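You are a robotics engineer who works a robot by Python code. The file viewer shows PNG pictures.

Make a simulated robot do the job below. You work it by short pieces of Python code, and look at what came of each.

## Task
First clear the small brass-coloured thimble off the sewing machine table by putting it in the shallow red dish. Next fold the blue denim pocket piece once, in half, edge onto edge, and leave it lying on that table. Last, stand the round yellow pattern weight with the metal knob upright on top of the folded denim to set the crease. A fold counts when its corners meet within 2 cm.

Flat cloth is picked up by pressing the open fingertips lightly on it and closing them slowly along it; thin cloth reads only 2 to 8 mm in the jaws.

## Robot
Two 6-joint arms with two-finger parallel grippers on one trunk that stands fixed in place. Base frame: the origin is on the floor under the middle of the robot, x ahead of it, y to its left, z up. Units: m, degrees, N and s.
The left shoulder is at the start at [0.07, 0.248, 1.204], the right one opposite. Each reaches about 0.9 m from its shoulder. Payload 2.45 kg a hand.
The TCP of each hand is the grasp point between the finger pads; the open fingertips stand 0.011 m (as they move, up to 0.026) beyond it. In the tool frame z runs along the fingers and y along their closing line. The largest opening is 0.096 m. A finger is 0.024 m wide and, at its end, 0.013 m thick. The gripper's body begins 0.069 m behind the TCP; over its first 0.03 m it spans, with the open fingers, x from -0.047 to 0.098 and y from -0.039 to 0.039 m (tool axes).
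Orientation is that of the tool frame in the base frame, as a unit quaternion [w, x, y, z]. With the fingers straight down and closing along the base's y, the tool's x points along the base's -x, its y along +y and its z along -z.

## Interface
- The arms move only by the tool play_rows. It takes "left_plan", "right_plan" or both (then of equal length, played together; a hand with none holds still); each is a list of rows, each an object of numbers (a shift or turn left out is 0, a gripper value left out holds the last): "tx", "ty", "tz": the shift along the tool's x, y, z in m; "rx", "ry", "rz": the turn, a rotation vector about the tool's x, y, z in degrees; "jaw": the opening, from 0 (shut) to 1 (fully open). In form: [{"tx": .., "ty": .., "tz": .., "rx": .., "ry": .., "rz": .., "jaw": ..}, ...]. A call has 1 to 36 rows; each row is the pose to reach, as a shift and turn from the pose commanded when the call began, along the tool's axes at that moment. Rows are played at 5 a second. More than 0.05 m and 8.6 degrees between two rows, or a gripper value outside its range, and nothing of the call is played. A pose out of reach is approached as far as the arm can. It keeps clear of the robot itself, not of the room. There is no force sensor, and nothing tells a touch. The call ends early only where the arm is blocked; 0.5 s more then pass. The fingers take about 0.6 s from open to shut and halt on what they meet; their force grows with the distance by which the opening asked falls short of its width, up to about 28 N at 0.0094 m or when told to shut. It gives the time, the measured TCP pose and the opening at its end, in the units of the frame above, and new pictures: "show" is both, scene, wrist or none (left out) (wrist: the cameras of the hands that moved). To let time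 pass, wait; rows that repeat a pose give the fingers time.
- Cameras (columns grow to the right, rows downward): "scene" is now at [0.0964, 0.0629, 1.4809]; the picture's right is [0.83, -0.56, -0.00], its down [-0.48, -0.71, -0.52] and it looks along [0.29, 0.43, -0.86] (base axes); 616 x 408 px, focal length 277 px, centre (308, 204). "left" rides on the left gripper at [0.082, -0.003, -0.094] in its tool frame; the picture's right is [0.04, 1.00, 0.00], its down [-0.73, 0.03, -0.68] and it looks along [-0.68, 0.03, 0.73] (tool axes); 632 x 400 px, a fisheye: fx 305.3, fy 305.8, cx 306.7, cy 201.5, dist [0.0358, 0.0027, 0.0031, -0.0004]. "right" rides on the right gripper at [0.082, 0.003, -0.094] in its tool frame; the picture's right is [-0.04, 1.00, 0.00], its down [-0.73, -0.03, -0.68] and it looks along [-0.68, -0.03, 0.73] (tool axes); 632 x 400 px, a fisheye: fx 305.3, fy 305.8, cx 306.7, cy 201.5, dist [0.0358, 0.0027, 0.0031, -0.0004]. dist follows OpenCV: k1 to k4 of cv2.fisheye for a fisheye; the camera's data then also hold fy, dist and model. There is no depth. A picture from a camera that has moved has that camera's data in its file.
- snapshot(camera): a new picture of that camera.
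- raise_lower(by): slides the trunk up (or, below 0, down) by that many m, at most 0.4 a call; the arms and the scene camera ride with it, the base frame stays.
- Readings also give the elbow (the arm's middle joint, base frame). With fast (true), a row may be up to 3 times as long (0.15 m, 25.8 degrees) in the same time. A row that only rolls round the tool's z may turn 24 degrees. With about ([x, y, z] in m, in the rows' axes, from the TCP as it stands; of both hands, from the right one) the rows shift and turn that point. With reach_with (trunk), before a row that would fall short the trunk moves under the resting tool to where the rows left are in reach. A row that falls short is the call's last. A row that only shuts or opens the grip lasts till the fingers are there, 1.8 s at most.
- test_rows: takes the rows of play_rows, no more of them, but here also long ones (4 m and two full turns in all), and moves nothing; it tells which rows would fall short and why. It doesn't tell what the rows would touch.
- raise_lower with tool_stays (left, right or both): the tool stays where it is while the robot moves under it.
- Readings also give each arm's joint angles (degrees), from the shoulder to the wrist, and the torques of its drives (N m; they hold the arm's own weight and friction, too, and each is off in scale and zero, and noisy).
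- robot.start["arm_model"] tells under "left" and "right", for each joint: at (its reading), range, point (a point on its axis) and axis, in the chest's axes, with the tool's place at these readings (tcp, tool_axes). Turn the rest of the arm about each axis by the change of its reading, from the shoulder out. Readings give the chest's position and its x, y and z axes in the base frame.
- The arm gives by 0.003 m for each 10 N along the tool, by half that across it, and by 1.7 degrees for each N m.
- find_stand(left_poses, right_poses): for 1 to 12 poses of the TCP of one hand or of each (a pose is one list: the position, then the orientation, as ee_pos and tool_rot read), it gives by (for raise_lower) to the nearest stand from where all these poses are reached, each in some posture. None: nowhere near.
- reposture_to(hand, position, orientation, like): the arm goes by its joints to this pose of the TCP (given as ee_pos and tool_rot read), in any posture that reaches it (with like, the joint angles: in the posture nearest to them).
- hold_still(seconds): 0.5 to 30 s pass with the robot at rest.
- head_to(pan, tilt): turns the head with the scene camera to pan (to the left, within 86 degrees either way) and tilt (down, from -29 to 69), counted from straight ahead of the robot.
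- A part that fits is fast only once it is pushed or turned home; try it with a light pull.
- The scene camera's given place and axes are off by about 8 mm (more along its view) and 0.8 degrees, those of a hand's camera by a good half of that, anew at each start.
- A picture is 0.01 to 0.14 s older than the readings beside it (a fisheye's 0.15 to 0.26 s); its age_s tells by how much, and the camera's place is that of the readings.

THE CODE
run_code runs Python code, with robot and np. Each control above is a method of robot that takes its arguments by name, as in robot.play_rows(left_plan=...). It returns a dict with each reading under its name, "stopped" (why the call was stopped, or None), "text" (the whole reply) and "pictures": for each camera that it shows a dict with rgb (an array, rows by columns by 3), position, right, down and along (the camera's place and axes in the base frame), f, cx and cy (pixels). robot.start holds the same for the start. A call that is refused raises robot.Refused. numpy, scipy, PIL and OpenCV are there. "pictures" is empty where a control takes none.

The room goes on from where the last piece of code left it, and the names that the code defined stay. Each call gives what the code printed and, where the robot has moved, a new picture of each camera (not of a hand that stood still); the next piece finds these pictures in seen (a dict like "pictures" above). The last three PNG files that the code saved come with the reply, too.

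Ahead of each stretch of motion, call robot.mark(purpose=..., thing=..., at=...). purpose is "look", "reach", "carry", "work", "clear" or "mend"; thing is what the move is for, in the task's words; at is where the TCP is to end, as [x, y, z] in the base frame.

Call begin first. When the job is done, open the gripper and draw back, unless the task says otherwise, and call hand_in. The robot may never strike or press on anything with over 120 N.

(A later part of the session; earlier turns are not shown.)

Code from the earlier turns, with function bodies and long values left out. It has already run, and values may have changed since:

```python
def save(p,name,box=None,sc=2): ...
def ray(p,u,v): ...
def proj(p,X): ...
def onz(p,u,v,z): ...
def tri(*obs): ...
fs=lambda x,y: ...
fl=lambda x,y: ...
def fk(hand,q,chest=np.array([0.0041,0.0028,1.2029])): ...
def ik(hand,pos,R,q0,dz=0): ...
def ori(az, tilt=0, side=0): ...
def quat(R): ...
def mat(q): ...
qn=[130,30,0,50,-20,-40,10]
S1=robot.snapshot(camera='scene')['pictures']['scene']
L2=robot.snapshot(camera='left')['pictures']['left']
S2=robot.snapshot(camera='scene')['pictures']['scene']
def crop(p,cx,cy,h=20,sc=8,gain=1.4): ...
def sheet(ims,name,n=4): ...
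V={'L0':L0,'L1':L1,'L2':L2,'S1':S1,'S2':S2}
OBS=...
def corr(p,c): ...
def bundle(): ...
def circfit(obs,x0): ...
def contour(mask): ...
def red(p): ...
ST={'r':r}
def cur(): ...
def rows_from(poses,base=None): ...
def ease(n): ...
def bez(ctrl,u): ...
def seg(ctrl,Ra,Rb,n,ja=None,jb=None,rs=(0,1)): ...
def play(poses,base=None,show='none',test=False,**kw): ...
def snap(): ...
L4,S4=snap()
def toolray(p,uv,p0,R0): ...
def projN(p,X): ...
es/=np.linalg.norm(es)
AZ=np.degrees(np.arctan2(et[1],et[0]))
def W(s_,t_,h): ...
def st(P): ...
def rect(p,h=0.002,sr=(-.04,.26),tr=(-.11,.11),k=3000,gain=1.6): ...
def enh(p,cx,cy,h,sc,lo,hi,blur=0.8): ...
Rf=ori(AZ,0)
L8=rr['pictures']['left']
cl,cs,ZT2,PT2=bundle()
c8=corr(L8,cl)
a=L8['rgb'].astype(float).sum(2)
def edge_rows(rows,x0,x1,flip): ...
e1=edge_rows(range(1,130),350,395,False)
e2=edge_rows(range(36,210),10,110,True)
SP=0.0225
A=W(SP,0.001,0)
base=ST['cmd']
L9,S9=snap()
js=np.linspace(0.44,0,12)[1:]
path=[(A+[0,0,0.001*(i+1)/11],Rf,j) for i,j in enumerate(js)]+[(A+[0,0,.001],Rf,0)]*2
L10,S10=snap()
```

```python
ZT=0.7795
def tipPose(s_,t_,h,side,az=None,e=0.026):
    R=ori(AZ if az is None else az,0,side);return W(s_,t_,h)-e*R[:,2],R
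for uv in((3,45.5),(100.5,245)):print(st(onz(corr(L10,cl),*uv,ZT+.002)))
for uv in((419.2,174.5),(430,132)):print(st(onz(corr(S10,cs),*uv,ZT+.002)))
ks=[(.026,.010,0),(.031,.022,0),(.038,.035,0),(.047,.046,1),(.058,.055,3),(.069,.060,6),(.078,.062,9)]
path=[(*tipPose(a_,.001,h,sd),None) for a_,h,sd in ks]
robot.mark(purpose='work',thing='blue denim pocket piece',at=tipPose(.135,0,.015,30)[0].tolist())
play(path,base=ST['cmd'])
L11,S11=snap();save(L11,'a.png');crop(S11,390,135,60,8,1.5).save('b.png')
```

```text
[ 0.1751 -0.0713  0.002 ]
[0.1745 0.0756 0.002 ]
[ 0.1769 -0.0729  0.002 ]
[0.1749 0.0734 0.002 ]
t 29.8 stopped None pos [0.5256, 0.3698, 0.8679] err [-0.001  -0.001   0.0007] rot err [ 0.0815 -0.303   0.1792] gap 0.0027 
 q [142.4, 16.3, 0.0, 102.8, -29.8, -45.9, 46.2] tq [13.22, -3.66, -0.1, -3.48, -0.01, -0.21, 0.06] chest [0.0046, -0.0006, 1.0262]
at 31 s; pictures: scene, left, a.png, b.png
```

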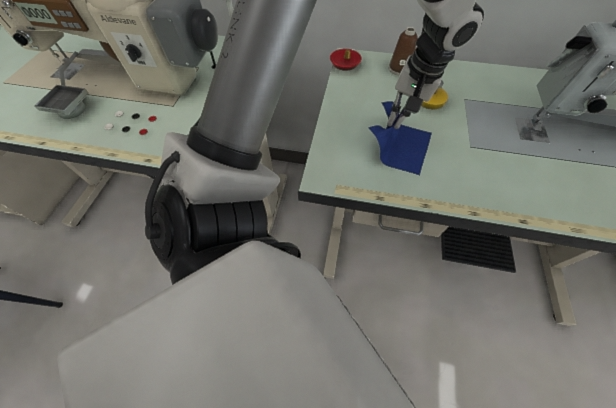

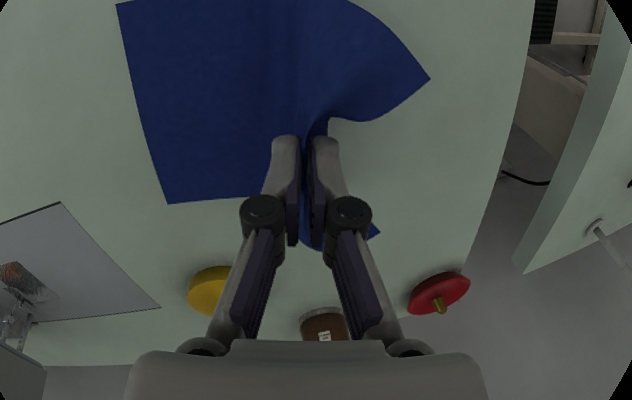

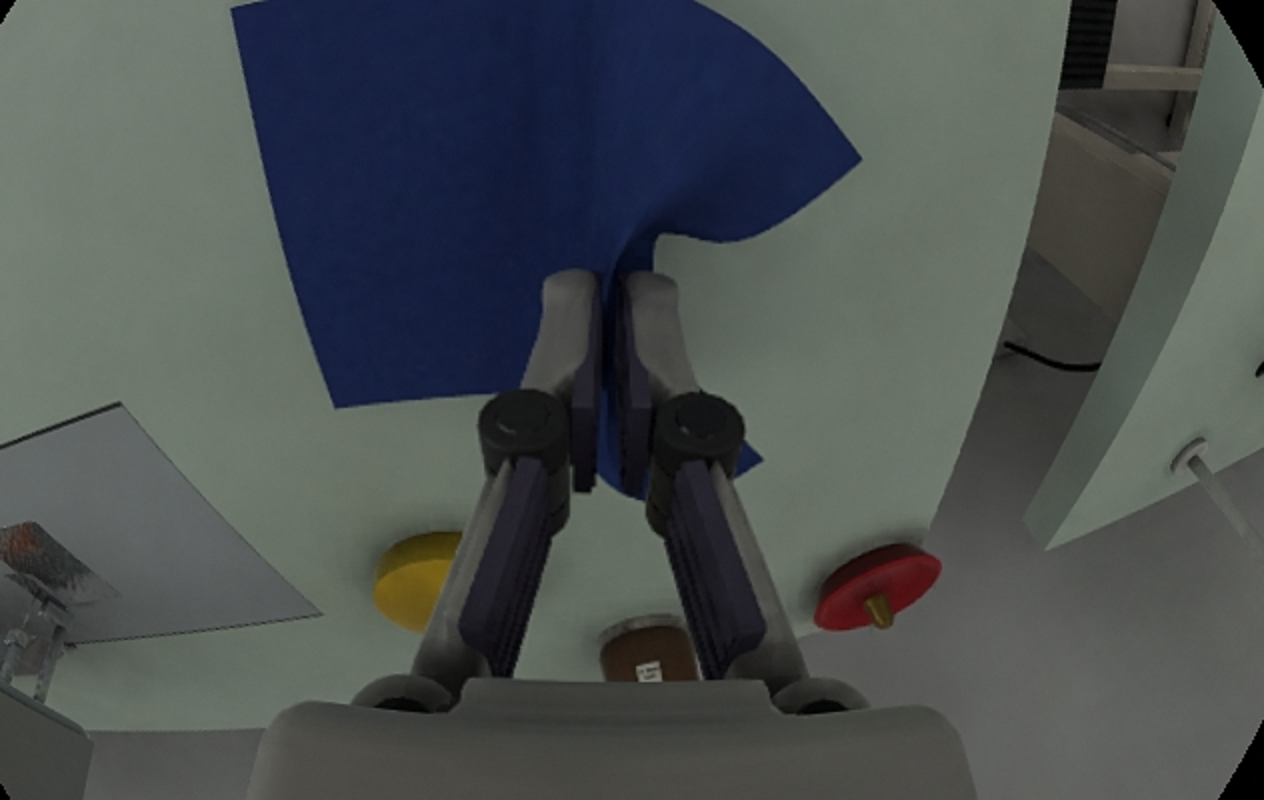

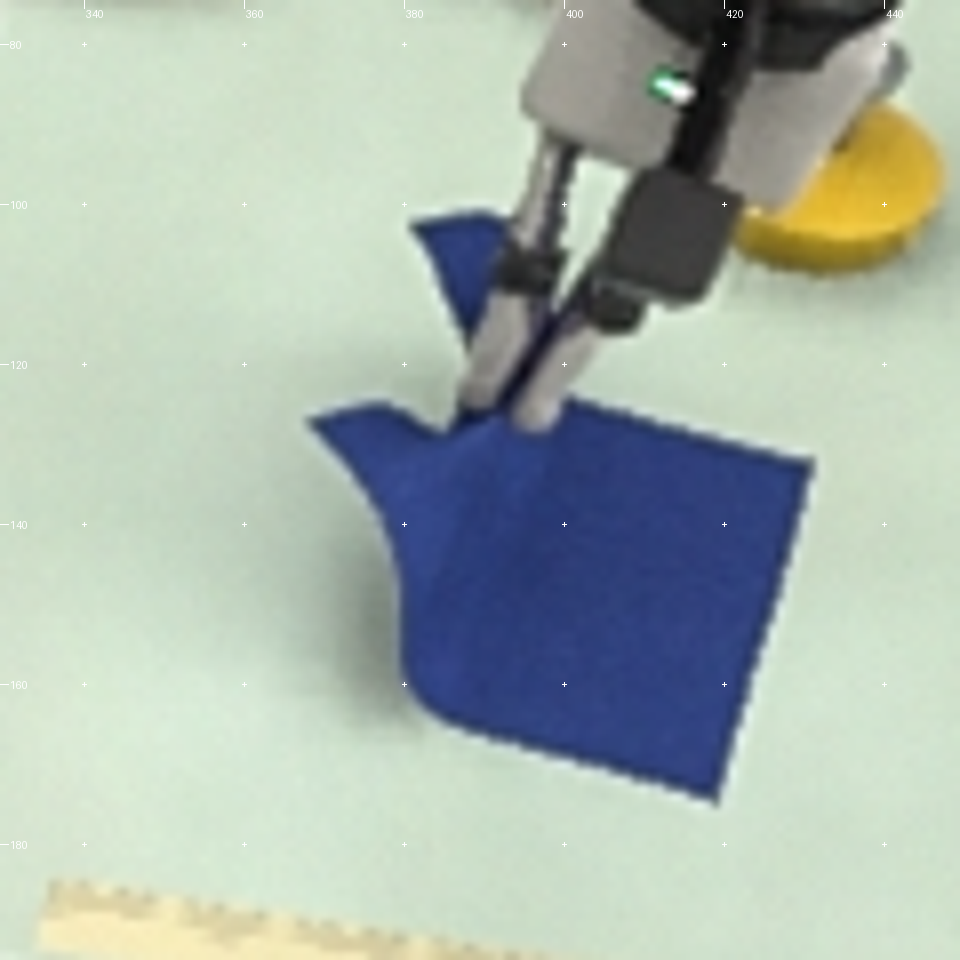

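```python
c11=corr(L11,cl);s11=corr(S11,cs)
print('NR,FR',st(onz(c11,115.5,4,ZT+.002)),st(onz(c11,167.5,203.5,ZT+.002)))
for nm,a_,b_ in(('near wing',(430.5,79),(367.5,127)),('far wing',(381.5,230),(380.7,102.7))):
    X,e=tri((c11,*a_),(s11,*b_));print(nm,st(X),e)
print('needle',st(onz(s11,535,132,ZT)))
X,e=tri((corr(S1,cs),496,137),(corr(S2,cs),538,87));print('head corner',st(X),e)
X,e=tri((corr(S1,cs),537,160),(corr(S2,cs),597,104));print('dial',st(X),e)
ks=[(.088,.061,14),(.098,.057,20),(.107,.050,26),(.115,.042,32),(.121,.034,37),(.125,.027,42),(.127,.023,45)]
path=[(*tipPose(a_,.001,h,sd),None) for a_,h,sd in ks]
play(path+[(*tipPose(.17,.001,.06,45),None)],base=ST['cmd'],test=True)
q,e,el=ik('left',*tipPose(.127,0,.023,45),ST['r']['left_joint angles'],-0.177);print(q,e,[st(p) for p in fk('left',q,np.array([.0041,.0028,1.026]))[2][3:]])
```

```text
NR,FR [ 0.1758 -0.0713  0.002 ] [0.1765 0.0765 0.002 ]
near wing [ 0.0309 -0.0439  0.0725] [0.0014, 0.0014]
far wing [0.0383 0.0386 0.0791] [0.0012, 0.0012]
needle [0.4223 0.1766 0.    ]
head corner [0.3827 0.2554 0.0686] [0.0023, 0.0023]
dial [0.4564 0.1336 0.1308] [0.0, 0.0]
every row is in reach
[118.8139  -6.5147   0.      77.1338 -31.7176 -75.2574  56.096 ] 1.8346711410462772e-08 [array([ 0.1555, -0.1851,  0.3996]), array([ 0.2096, -0.1141,  0.3457]), array([ 0.2916, -0.    ,  0.1875]), array([0.2526, 0.    , 0.1486])]
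at 34 s; pictures: scene
```

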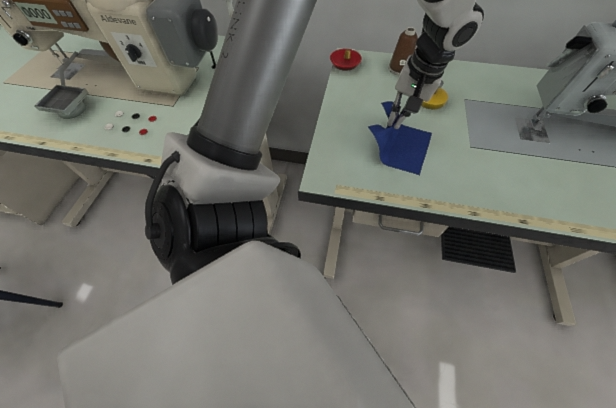

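```python
play(path,base=ST['cmd'])
L12,S12=snap();save(L12,'a.png');crop(S12,410,135,60,8,1.5).save('b.png')
```

```text
t 39.8 stopped None pos [0.5626, 0.3167, 0.822] err [ 0.0011 -0.0013  0.0011] rot err [ 0.0787 -0.1068 -0.1012] gap 0.0027 
 q [119.8, -6.5, 0.0, 78.5, -31.9, -74.5, 56.5] tq [16.23, 0.8, -0.3, -3.52, -0.35, -0.62, 0.02] chest [0.0049, -0.0011, 1.0262]
at 41 s; pictures: scene, left, a.png, b.png
```

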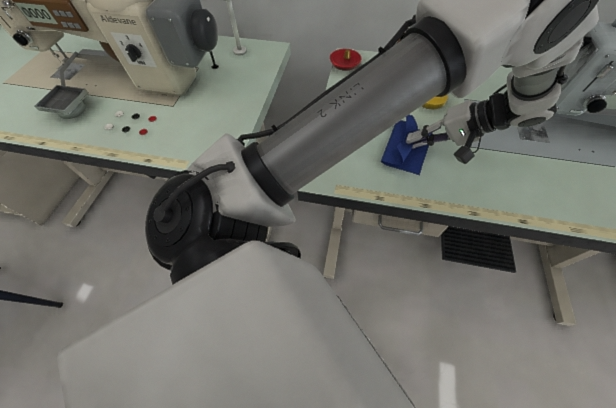

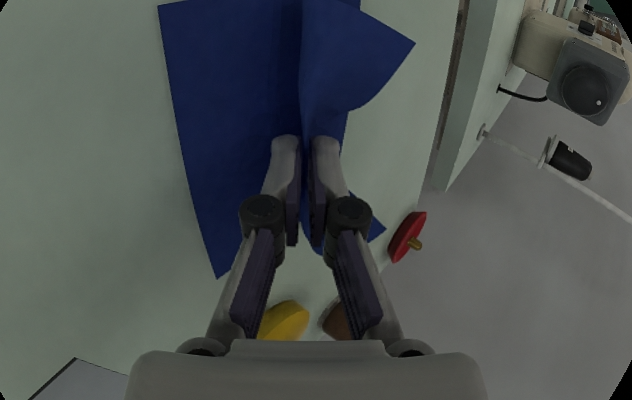

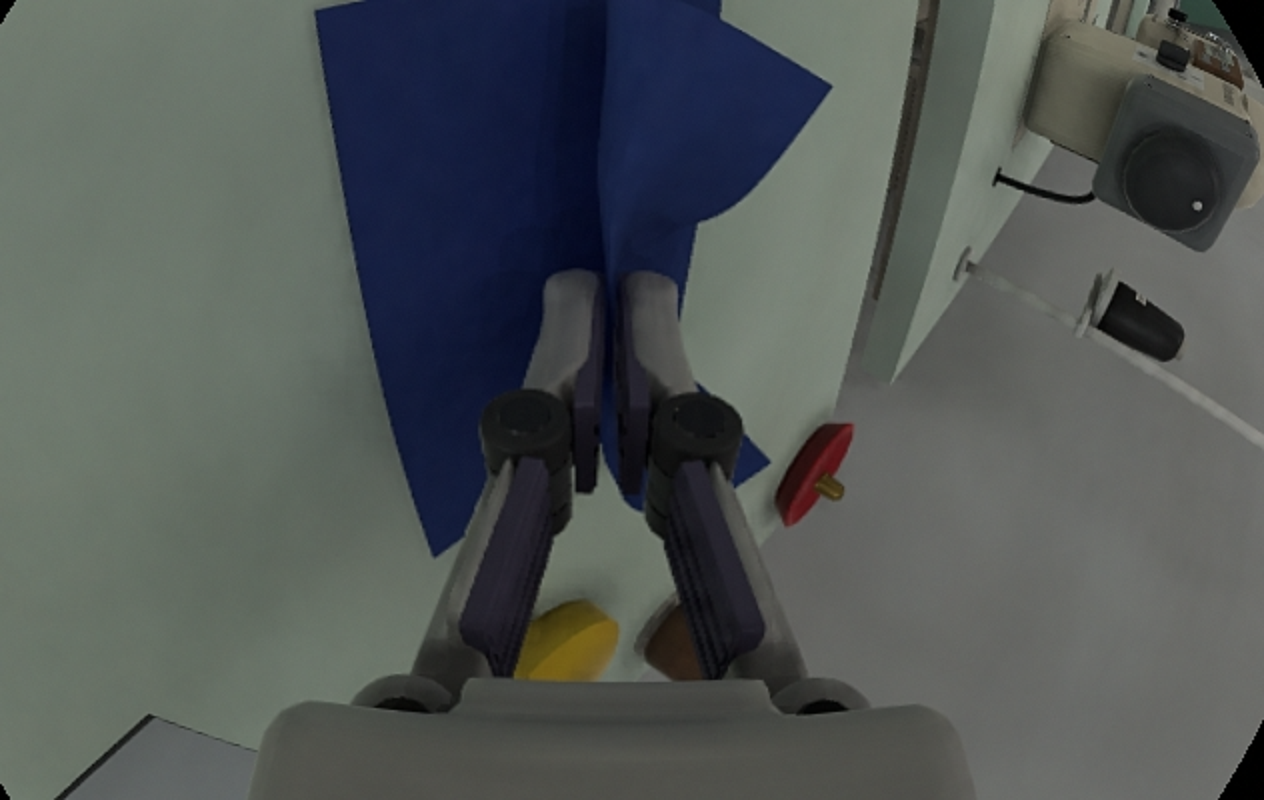

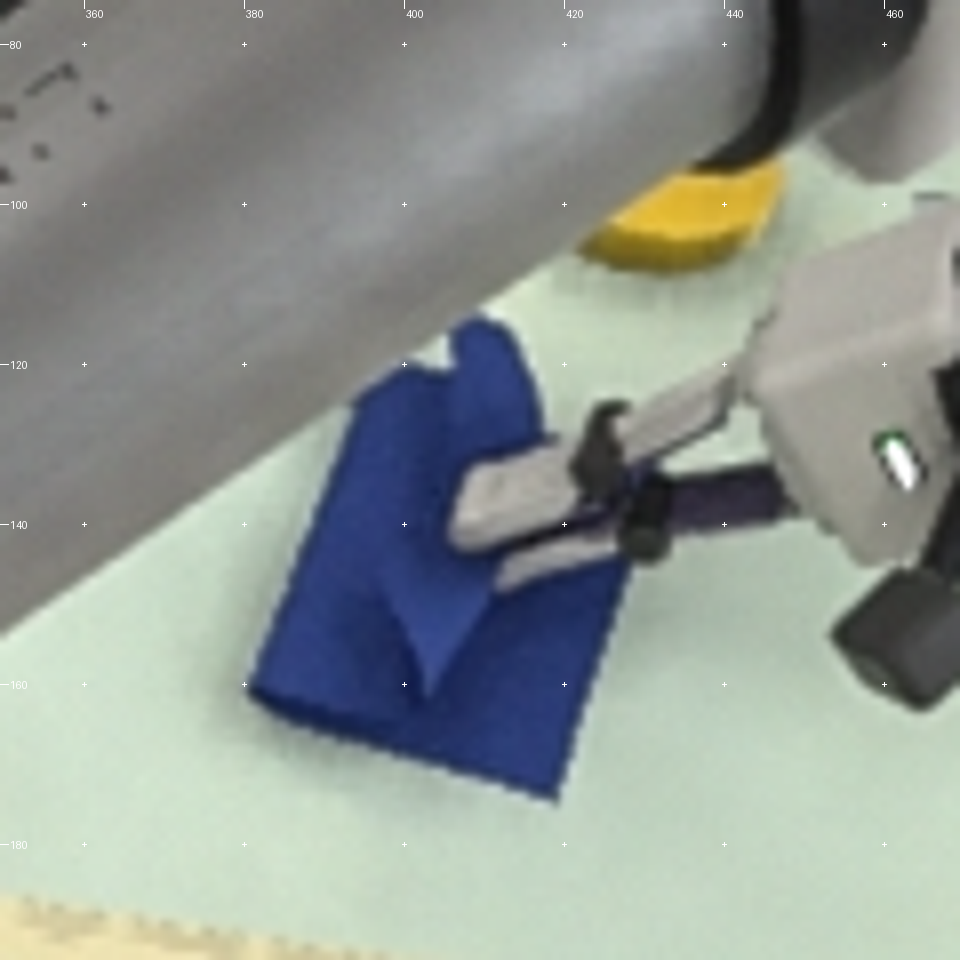

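```python
c12=corr(L12,cl);s12=corr(S12,cs)
print('NR,FR',st(onz(c12,157.3,5,ZT+.002)),st(onz(c12,217,278.5,ZT+.002)),st(onz(s12,419.2,174.8,ZT+.002)))
for nm,a_,b_ in(('near wing',(416,43),(397,148.5)),('far wing',(385,231),(405.5,117))):
    X,e=tri((c12,*a_),(s12,*b_));print(nm,st(X),e)
for h in(.008,.012,.016,.02):print(h,st(onz(s12,380.4,160.5,ZT+h)),st(onz(s12,393.3,126,ZT+h)),st(onz(c12,348,111,ZT+h)),st(onz(c12,360,4,ZT+h)))
crop(S12,402,150,28,18,2.2).save('a.png');crop(L12,340,100,100,5,2.5).save('b.png')
```

```text
NR,FR [ 0.1789 -0.0717  0.002 ] [0.1815 0.0728 0.002 ] [ 0.1778 -0.0736  0.002 ]
near wing [ 0.1094 -0.0596  0.0527] [0.003, 0.003]
far wing [0.1055 0.0385 0.0592] [0.0025, 0.0025]
0.008 [ 0.0837 -0.0716  0.008 ] [0.0837 0.0523 0.008 ] [ 0.0808 -0.002   0.008 ] [ 0.0804 -0.0637  0.008 ]
0.012 [ 0.0838 -0.0752  0.012 ] [0.0838 0.0478 0.012 ] [ 0.0864 -0.0052  0.012 ] [ 0.086  -0.0644  0.012 ]
0.016 [ 0.0839 -0.0787  0.016 ] [0.0839 0.0433 0.016 ] [ 0.092  -0.0085  0.016 ] [ 0.0917 -0.0651  0.016 ]
0.02 [ 0.084  -0.0823  0.02  ] [0.084  0.0388 0.02  ] [ 0.0977 -0.0118  0.02  ] [ 0.0973 -0.0658  0.02  ]
at 41 s; pictures: a.png, b.png
```

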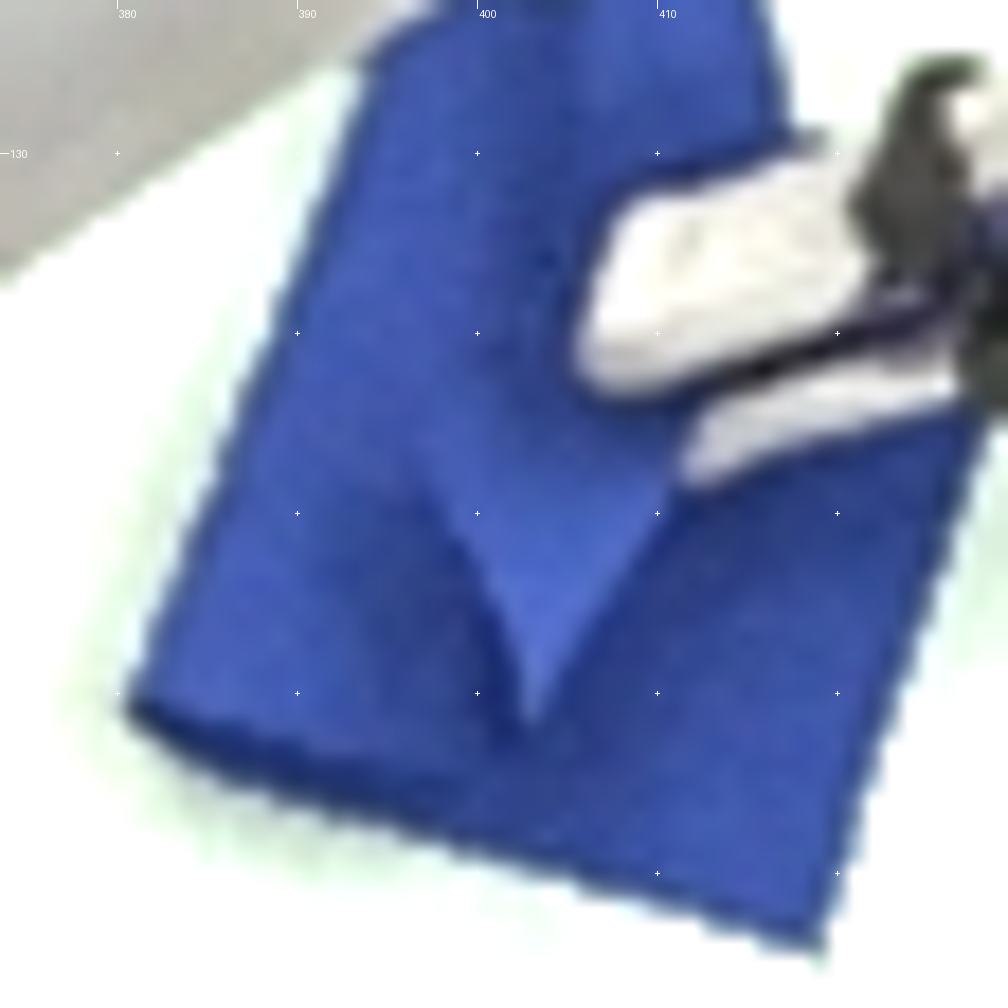

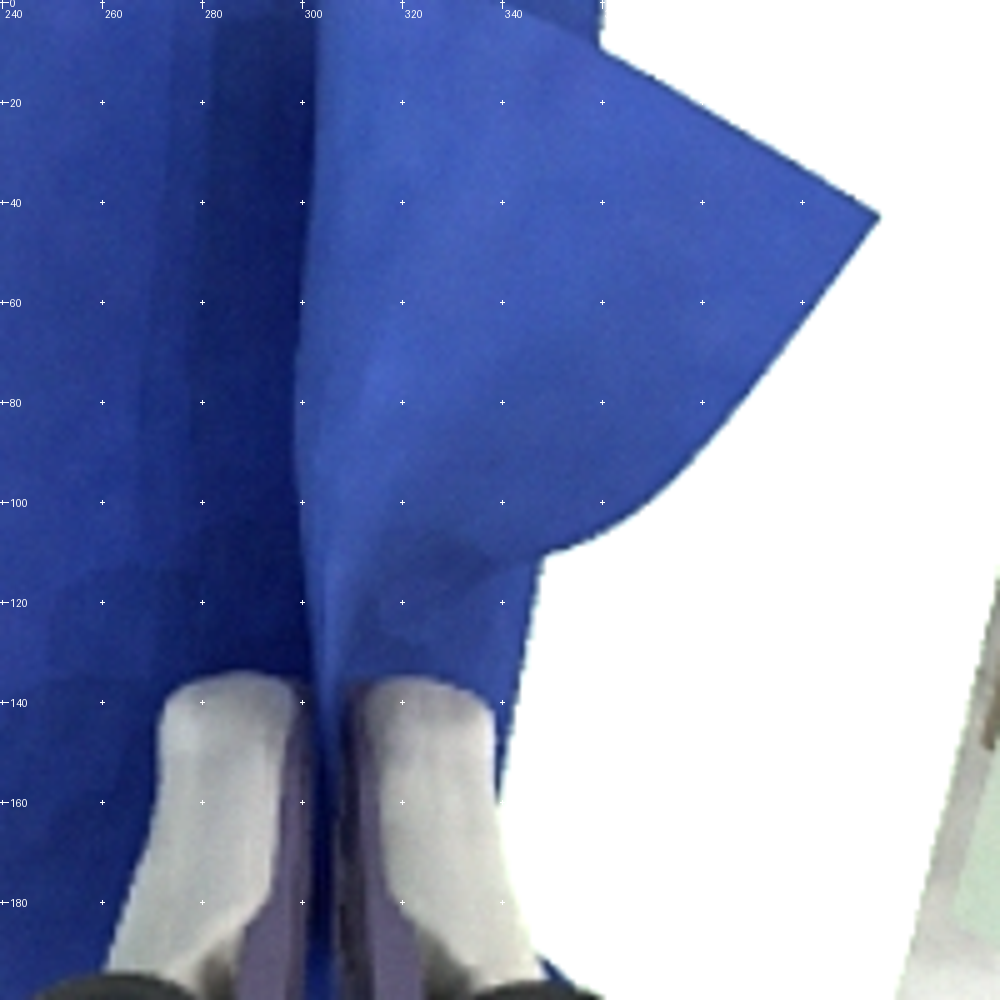

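```python
P45,R45=tipPose(.127,.001,.023,45)
robot.mark(purpose='clear',thing='blue denim pocket piece',at=tipPose(.21,0,.06,45)[0].tolist())
path=[]
for j in(.06,.12,.19,.26,.30):
    g=j*.096;path.append((P45+R45[:,1]*max(g/2-.003,0)*.75+es*g*.25,R45,j))
play(path,base=ST['cmd'])
L13,S13=snap();save(L13,'a.png');crop(S13,410,135,50,10,1.7).save('b.png')
```

```text
t 42.5 stopped None pos [0.5628, 0.3154, 0.8273] err [ 0.0006 -0.0016  0.0004] rot err [ 0.1369  0.067  -0.1732] gap 0.0281 
 q [120.3, -6.6, 0.0, 78.4, -31.7, -75.2, 56.0] tq [16.45, 0.91, -0.18, -3.79, -0.31, -0.72, -0.03] chest [0.005, -0.0011, 1.0262]
at 43 s; pictures: scene, left, a.png, b.png
```

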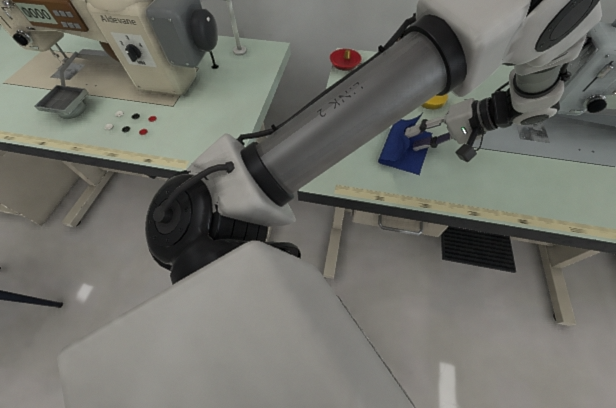

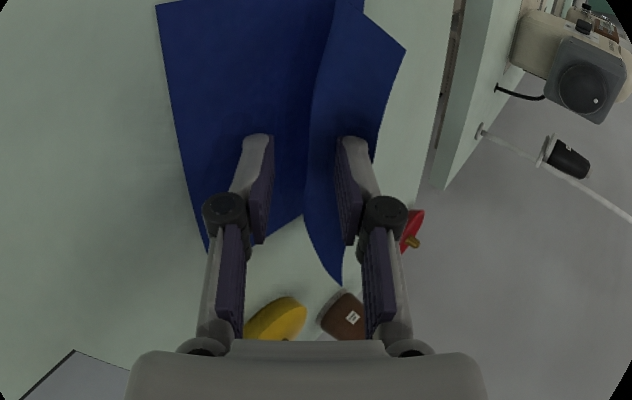

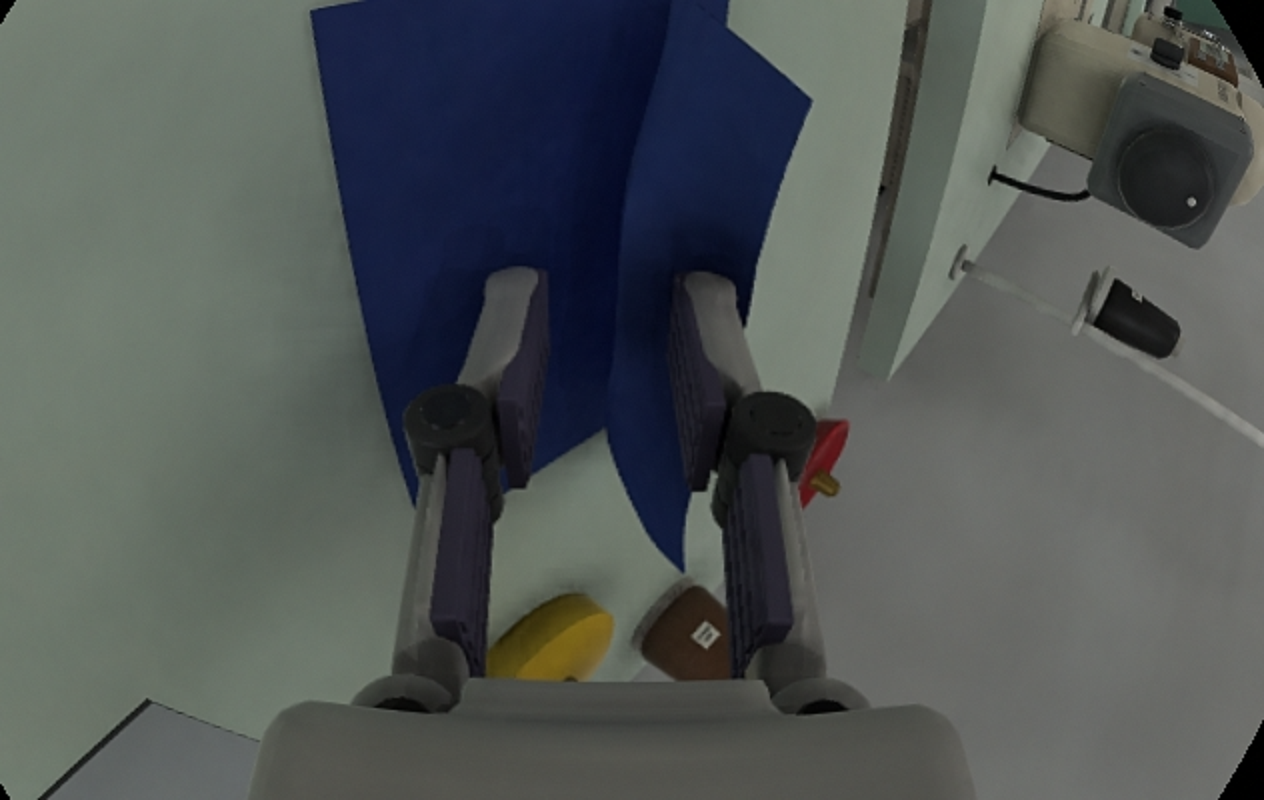

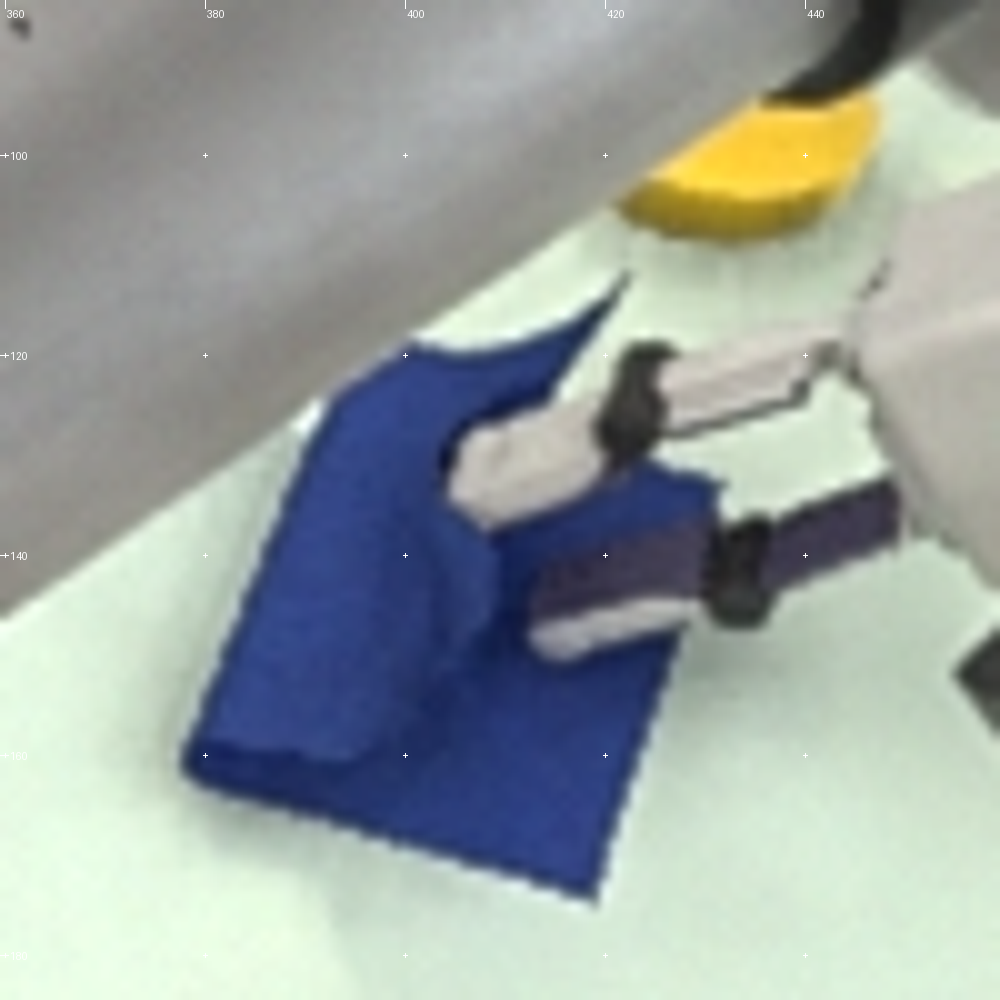

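```python
Pc,Rc_=ST['cmd']
path=seg([Pc,Pc+es*.035+[0,0,-.002],Pc+es*.072+[0,0,.008]],R45,R45,9)
play(path,base=ST['cmd'])
L14,S14=snap();save(L14,'a.png');crop(S14,410,140,50,10,1.7).save('b.png')
```

```text
t 44.7 stopped None pos [0.6039, 0.2559, 0.8361] err [ 0.002  -0.0011  0.0012] rot err [ 0.1369  0.067  -0.1732] gap 0.0281 
 q [114.7, -12.1, 0.0, 62.3, -26.4, -85.7, 53.2] tq [17.14, 1.28, -0.21, -4.03, -0.31, -0.61, -0.04] chest [0.0056, -0.0009, 1.0263]
at 45 s; pictures: scene, left, a.png, b.png
```

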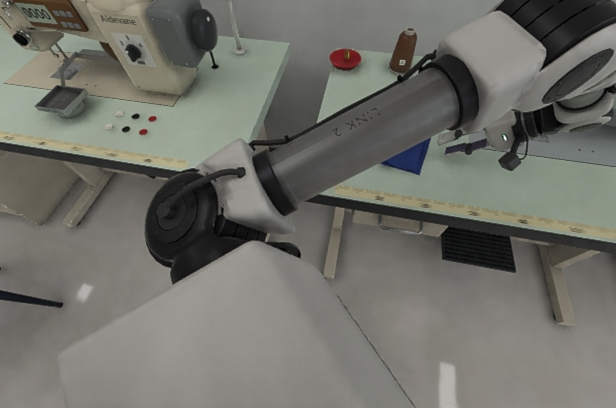

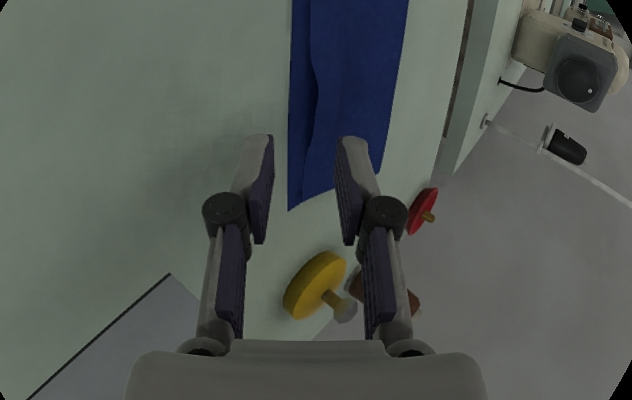

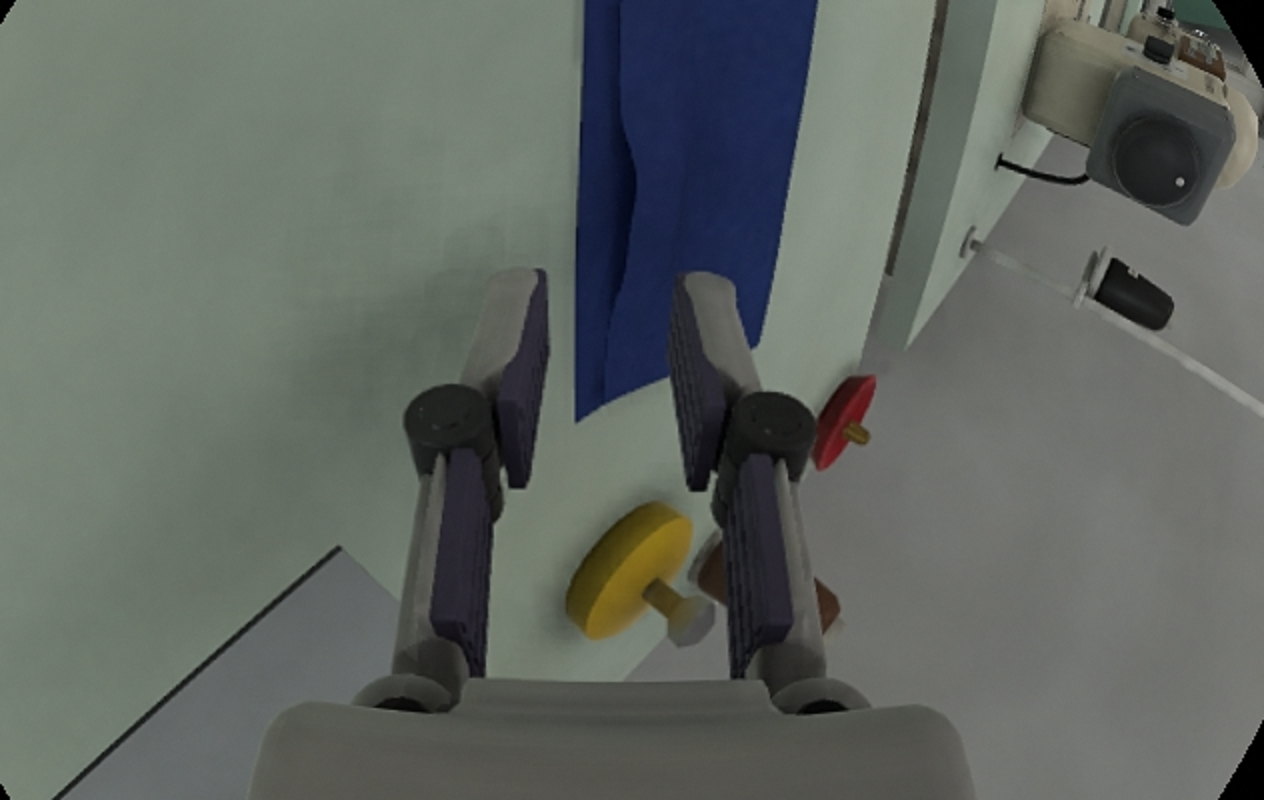

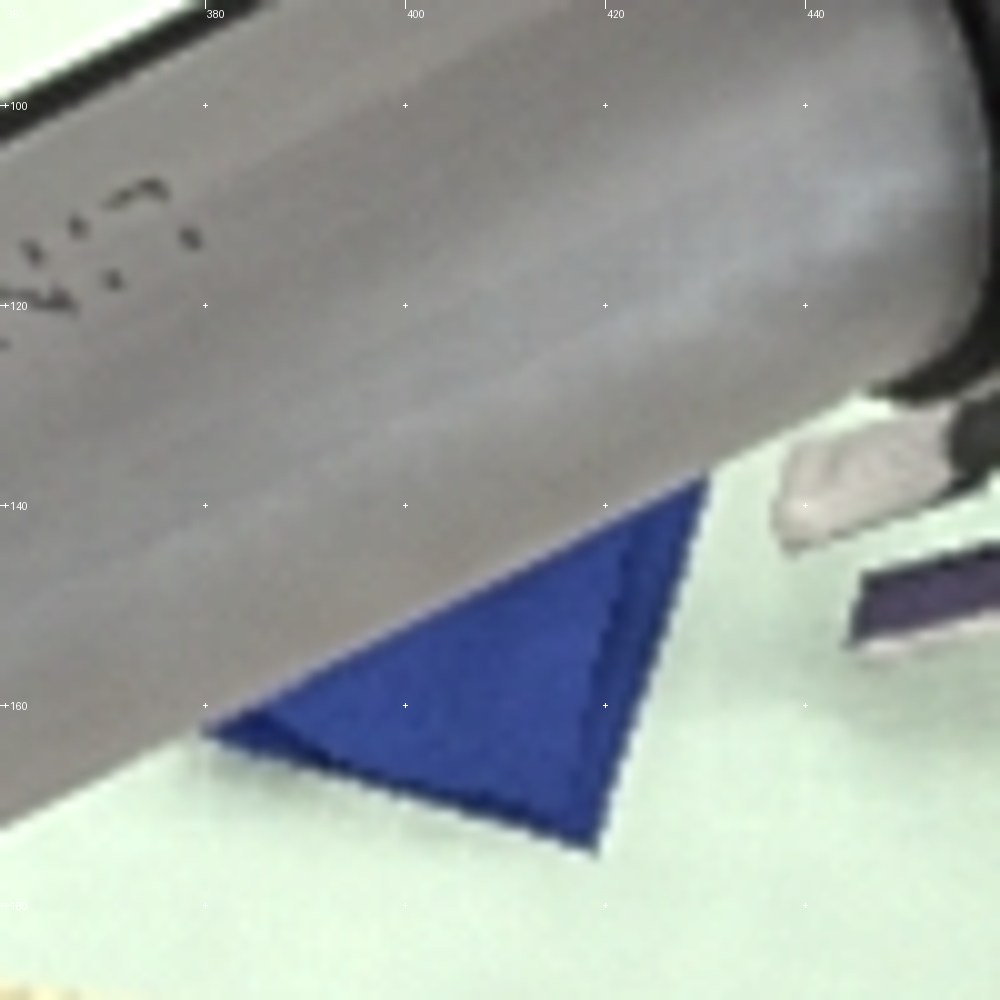

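```python
c14=corr(L14,cl);s14=corr(S14,cs)
sheet([crop(L14,300,200,25,12,2.5),crop(S14,414,166,15,20,2.5),crop(L14,320,80,75,4,2.5)],'a.png',3)
print('bottom far',st(onz(c14,288,211.3,ZT+.002)),'near',st(onz(s14,419.2,175.2,ZT+.002)))
for h in(.004,.007,.01):print(h,'top far',st(onz(c14,302,201.5,ZT+h)),'near',st(onz(s14,416.3,170.5,ZT+h)),'edge',st(onz(c14,310.5,2,ZT+h)),st(onz(s14,422.8,143,ZT+h)),st(onz(c14,318,90,ZT+h)))
```

```text
bottom far [0.1822 0.076  0.002 ] near [ 0.1783 -0.0748  0.002 ]
0.004 top far [0.1699 0.0728 0.004 ] near [ 0.169  -0.0655  0.004 ] edge [ 0.1687 -0.0629  0.004 ] [0.1661 0.0263 0.004 ] [ 0.1593 -0.0108  0.004 ]
0.007 top far [0.173  0.0687 0.007 ] near [ 0.1686 -0.0682  0.007 ] edge [ 0.1718 -0.0634  0.007 ] [0.1657 0.0231 0.007 ] [ 0.1627 -0.0126  0.007 ]
0.01 top far [0.1761 0.0647 0.01  ] near [ 0.1682 -0.0709  0.01  ] edge [ 0.175  -0.0638  0.01  ] [0.1653 0.0198 0.01  ] [ 0.1661 -0.0144  0.01  ]
at 45 s; pictures: a.png
```

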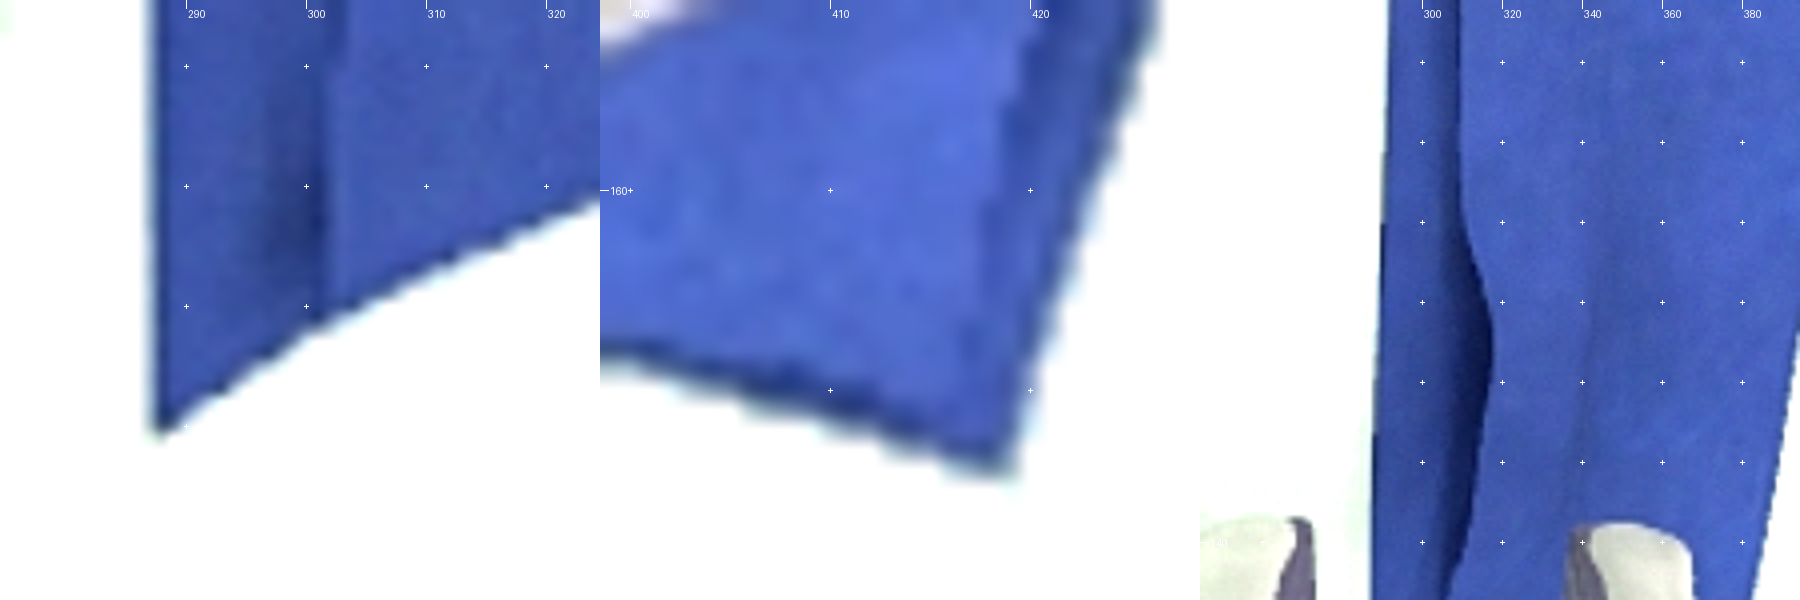

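```python
Xk,e=tri((c14,344.5,310),(corr(L2,cl),107.5,131.5),(corr(L4,cl),122.6,217.3));print(Xk,e,PT2['knob'])
KN=np.array([0.7345,0.4240,0.832])
Rw=ori(22,13)
Gw=KN-0.008*Rw[:,2]
prew=Gw-0.045*Rw[:,2]
robot.mark(purpose='reach',thing='yellow pattern weight',at=Gw.tolist())
Pc,Rc_=ST['cmd']
path=seg([Pc,Pc+[0.01,0.01,.06],prew+[-.04,-.03,.035],prew],Rc_,Rw,10,.3,.62)
play(path+seg([prew,Gw],Rw,Rw,2)+seg([Gw,Gw+[0,0,.06]],Rw,Rw,2),base=ST['cmd'],test=True)
print(ik('left',Gw,Rw,qn,-.177))
```

```text
[0.7337 0.424  0.8311] [0.0004, 0.001, 0.0007] [0.7345 0.4244 0.8311]
every row is in reach
(array([116.844 ,  15.6013,   0.    ,  54.5924, -11.4453, -48.9531,
        13.8187]), np.float64(4.877823359221544e-10), array([0.4068, 0.3506, 1.162 ]))
at 45 s; pictures: scene
```

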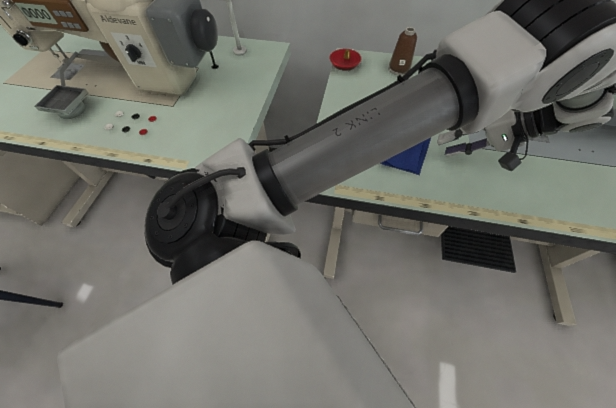

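```python
js=[.3,.3,.38,.46,.54,.62,.62,.62,.62,.62]
path=[(p,R,j) for (p,R,_),j in zip(path,js)]
play(path,base=ST['cmd'])
L15,S15=snap();save(L15,'a.png');crop(S15,410,140,45,11,1.9).save('b.png')
print(proj(corr(L15,cl),KN))
```

```text
t 47.8 stopped None pos [0.7233, 0.4194, 0.8853] err [-0.0001 -0.0001  0.0017] rot err [-0.1771 -0.1403  0.1428] gap 0.0594 
 q [124.1, 15.9, 0.0, 60.2, -13.6, -50.2, 15.5] tq [17.23, -2.86, -0.09, -5.07, -0.04, 0.33, 0.04] chest [0.0051, 0.0003, 1.0269]
[311.2016 127.8146]
at 48 s; pictures: scene, left, a.png, b.png
```

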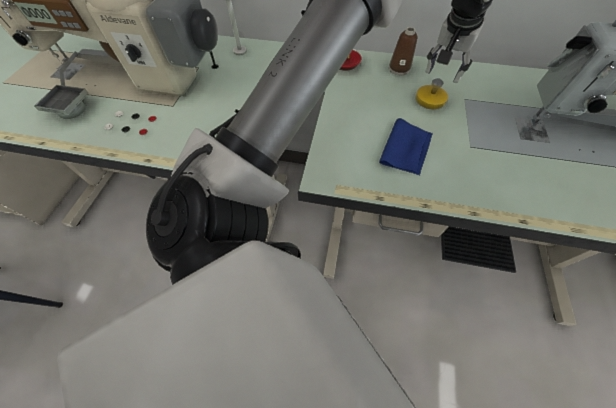

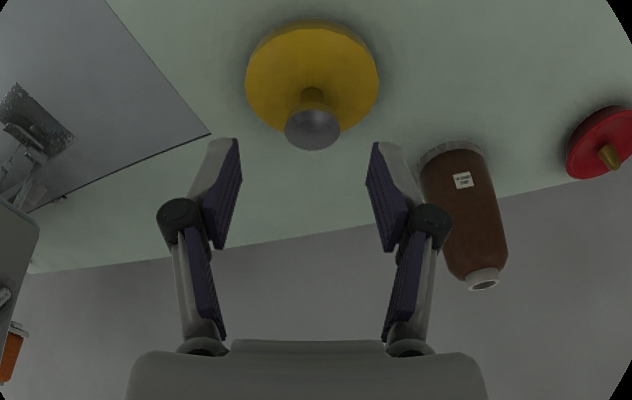

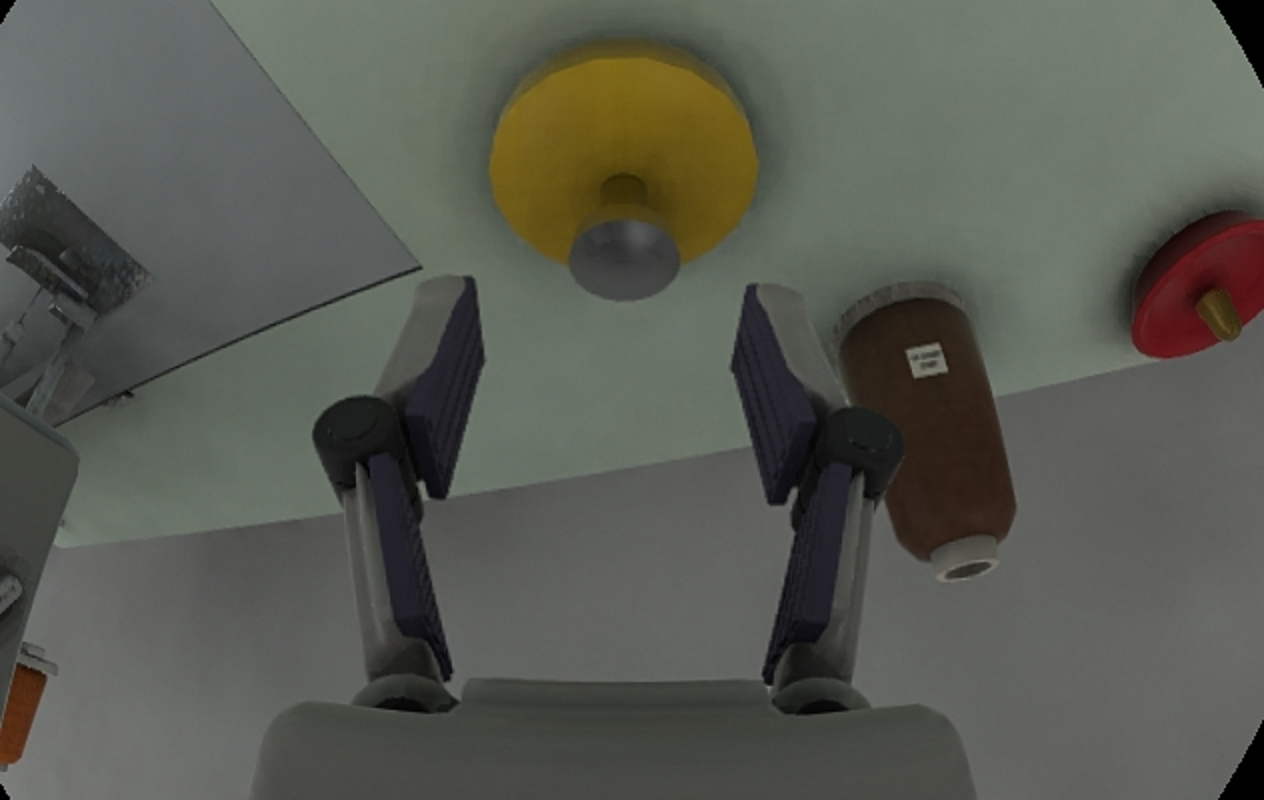

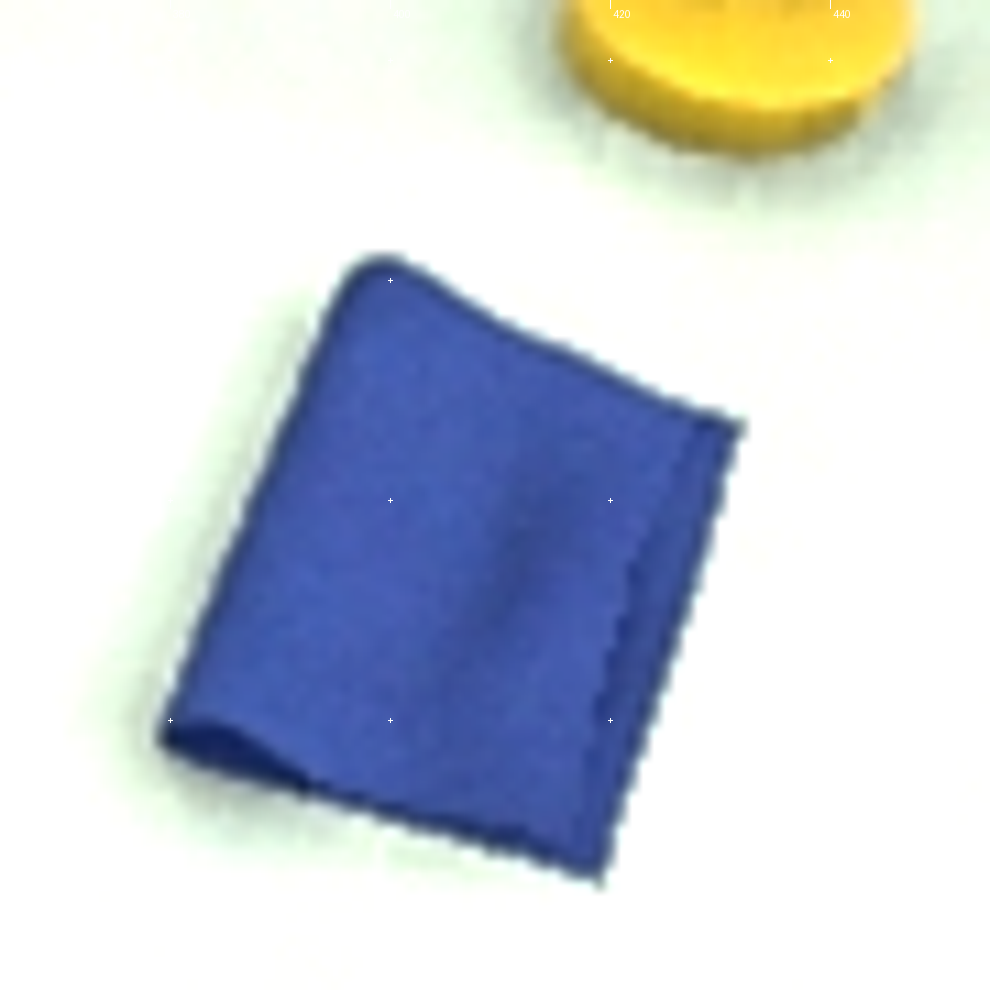

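```python
s15=corr(S15,cs)
for nm,uv,h in(('crease near',(378.8,162),.008),('crease far',(396,119),.014),('NRb',(419.3,175.2),.002),('FRb',(432.3,133),.002),('FRt',(428,132),.006),('NRt',(416.3,170.5),.006)):print(nm,st(onz(s15,*uv,ZT+h)))
Gw=KN-0.008*Rw[:,2]+0.0015*Rw[:,1]
robot.mark(purpose='reach',thing='yellow pattern weight',at=Gw.tolist())
Pc,Rc_=ST['cmd']
path=seg([Pc,Gw],Rw,Rw,4,.62,.45)+[(Gw,Rw,.34),(Gw,Rw,.24),(Gw,Rw,.1),(Gw,Rw,.1)]
play(path,base=ST['cmd'])
L16,S16=snap();save(L16,'a.png',(160,20,460,280),4)
```

```text
crease near [ 0.081  -0.0774  0.008 ]
crease far [0.0837 0.0731 0.014 ]
NRb [ 0.1778 -0.0745  0.002 ]
FRb [0.1812 0.072  0.002 ]
FRt [0.1699 0.0668 0.006 ]
NRt [ 0.168  -0.0671  0.006 ]
t 50.4 stopped None pos [0.7316, 0.4248, 0.8405] err [-0.0007  0.0001  0.0007] rot err [0.003  0.1267 0.1732] gap 0.0288 
 q [118.4, 16.0, 0.0, 56.9, -12.4, -48.0, 14.5] tq [17.17, -3.33, -0.29, -5.07, 0.31, 0.2, -0.03] chest [0.0049, 0.0007, 1.0269]
at 50 s; pictures: scene, left, a.png
```

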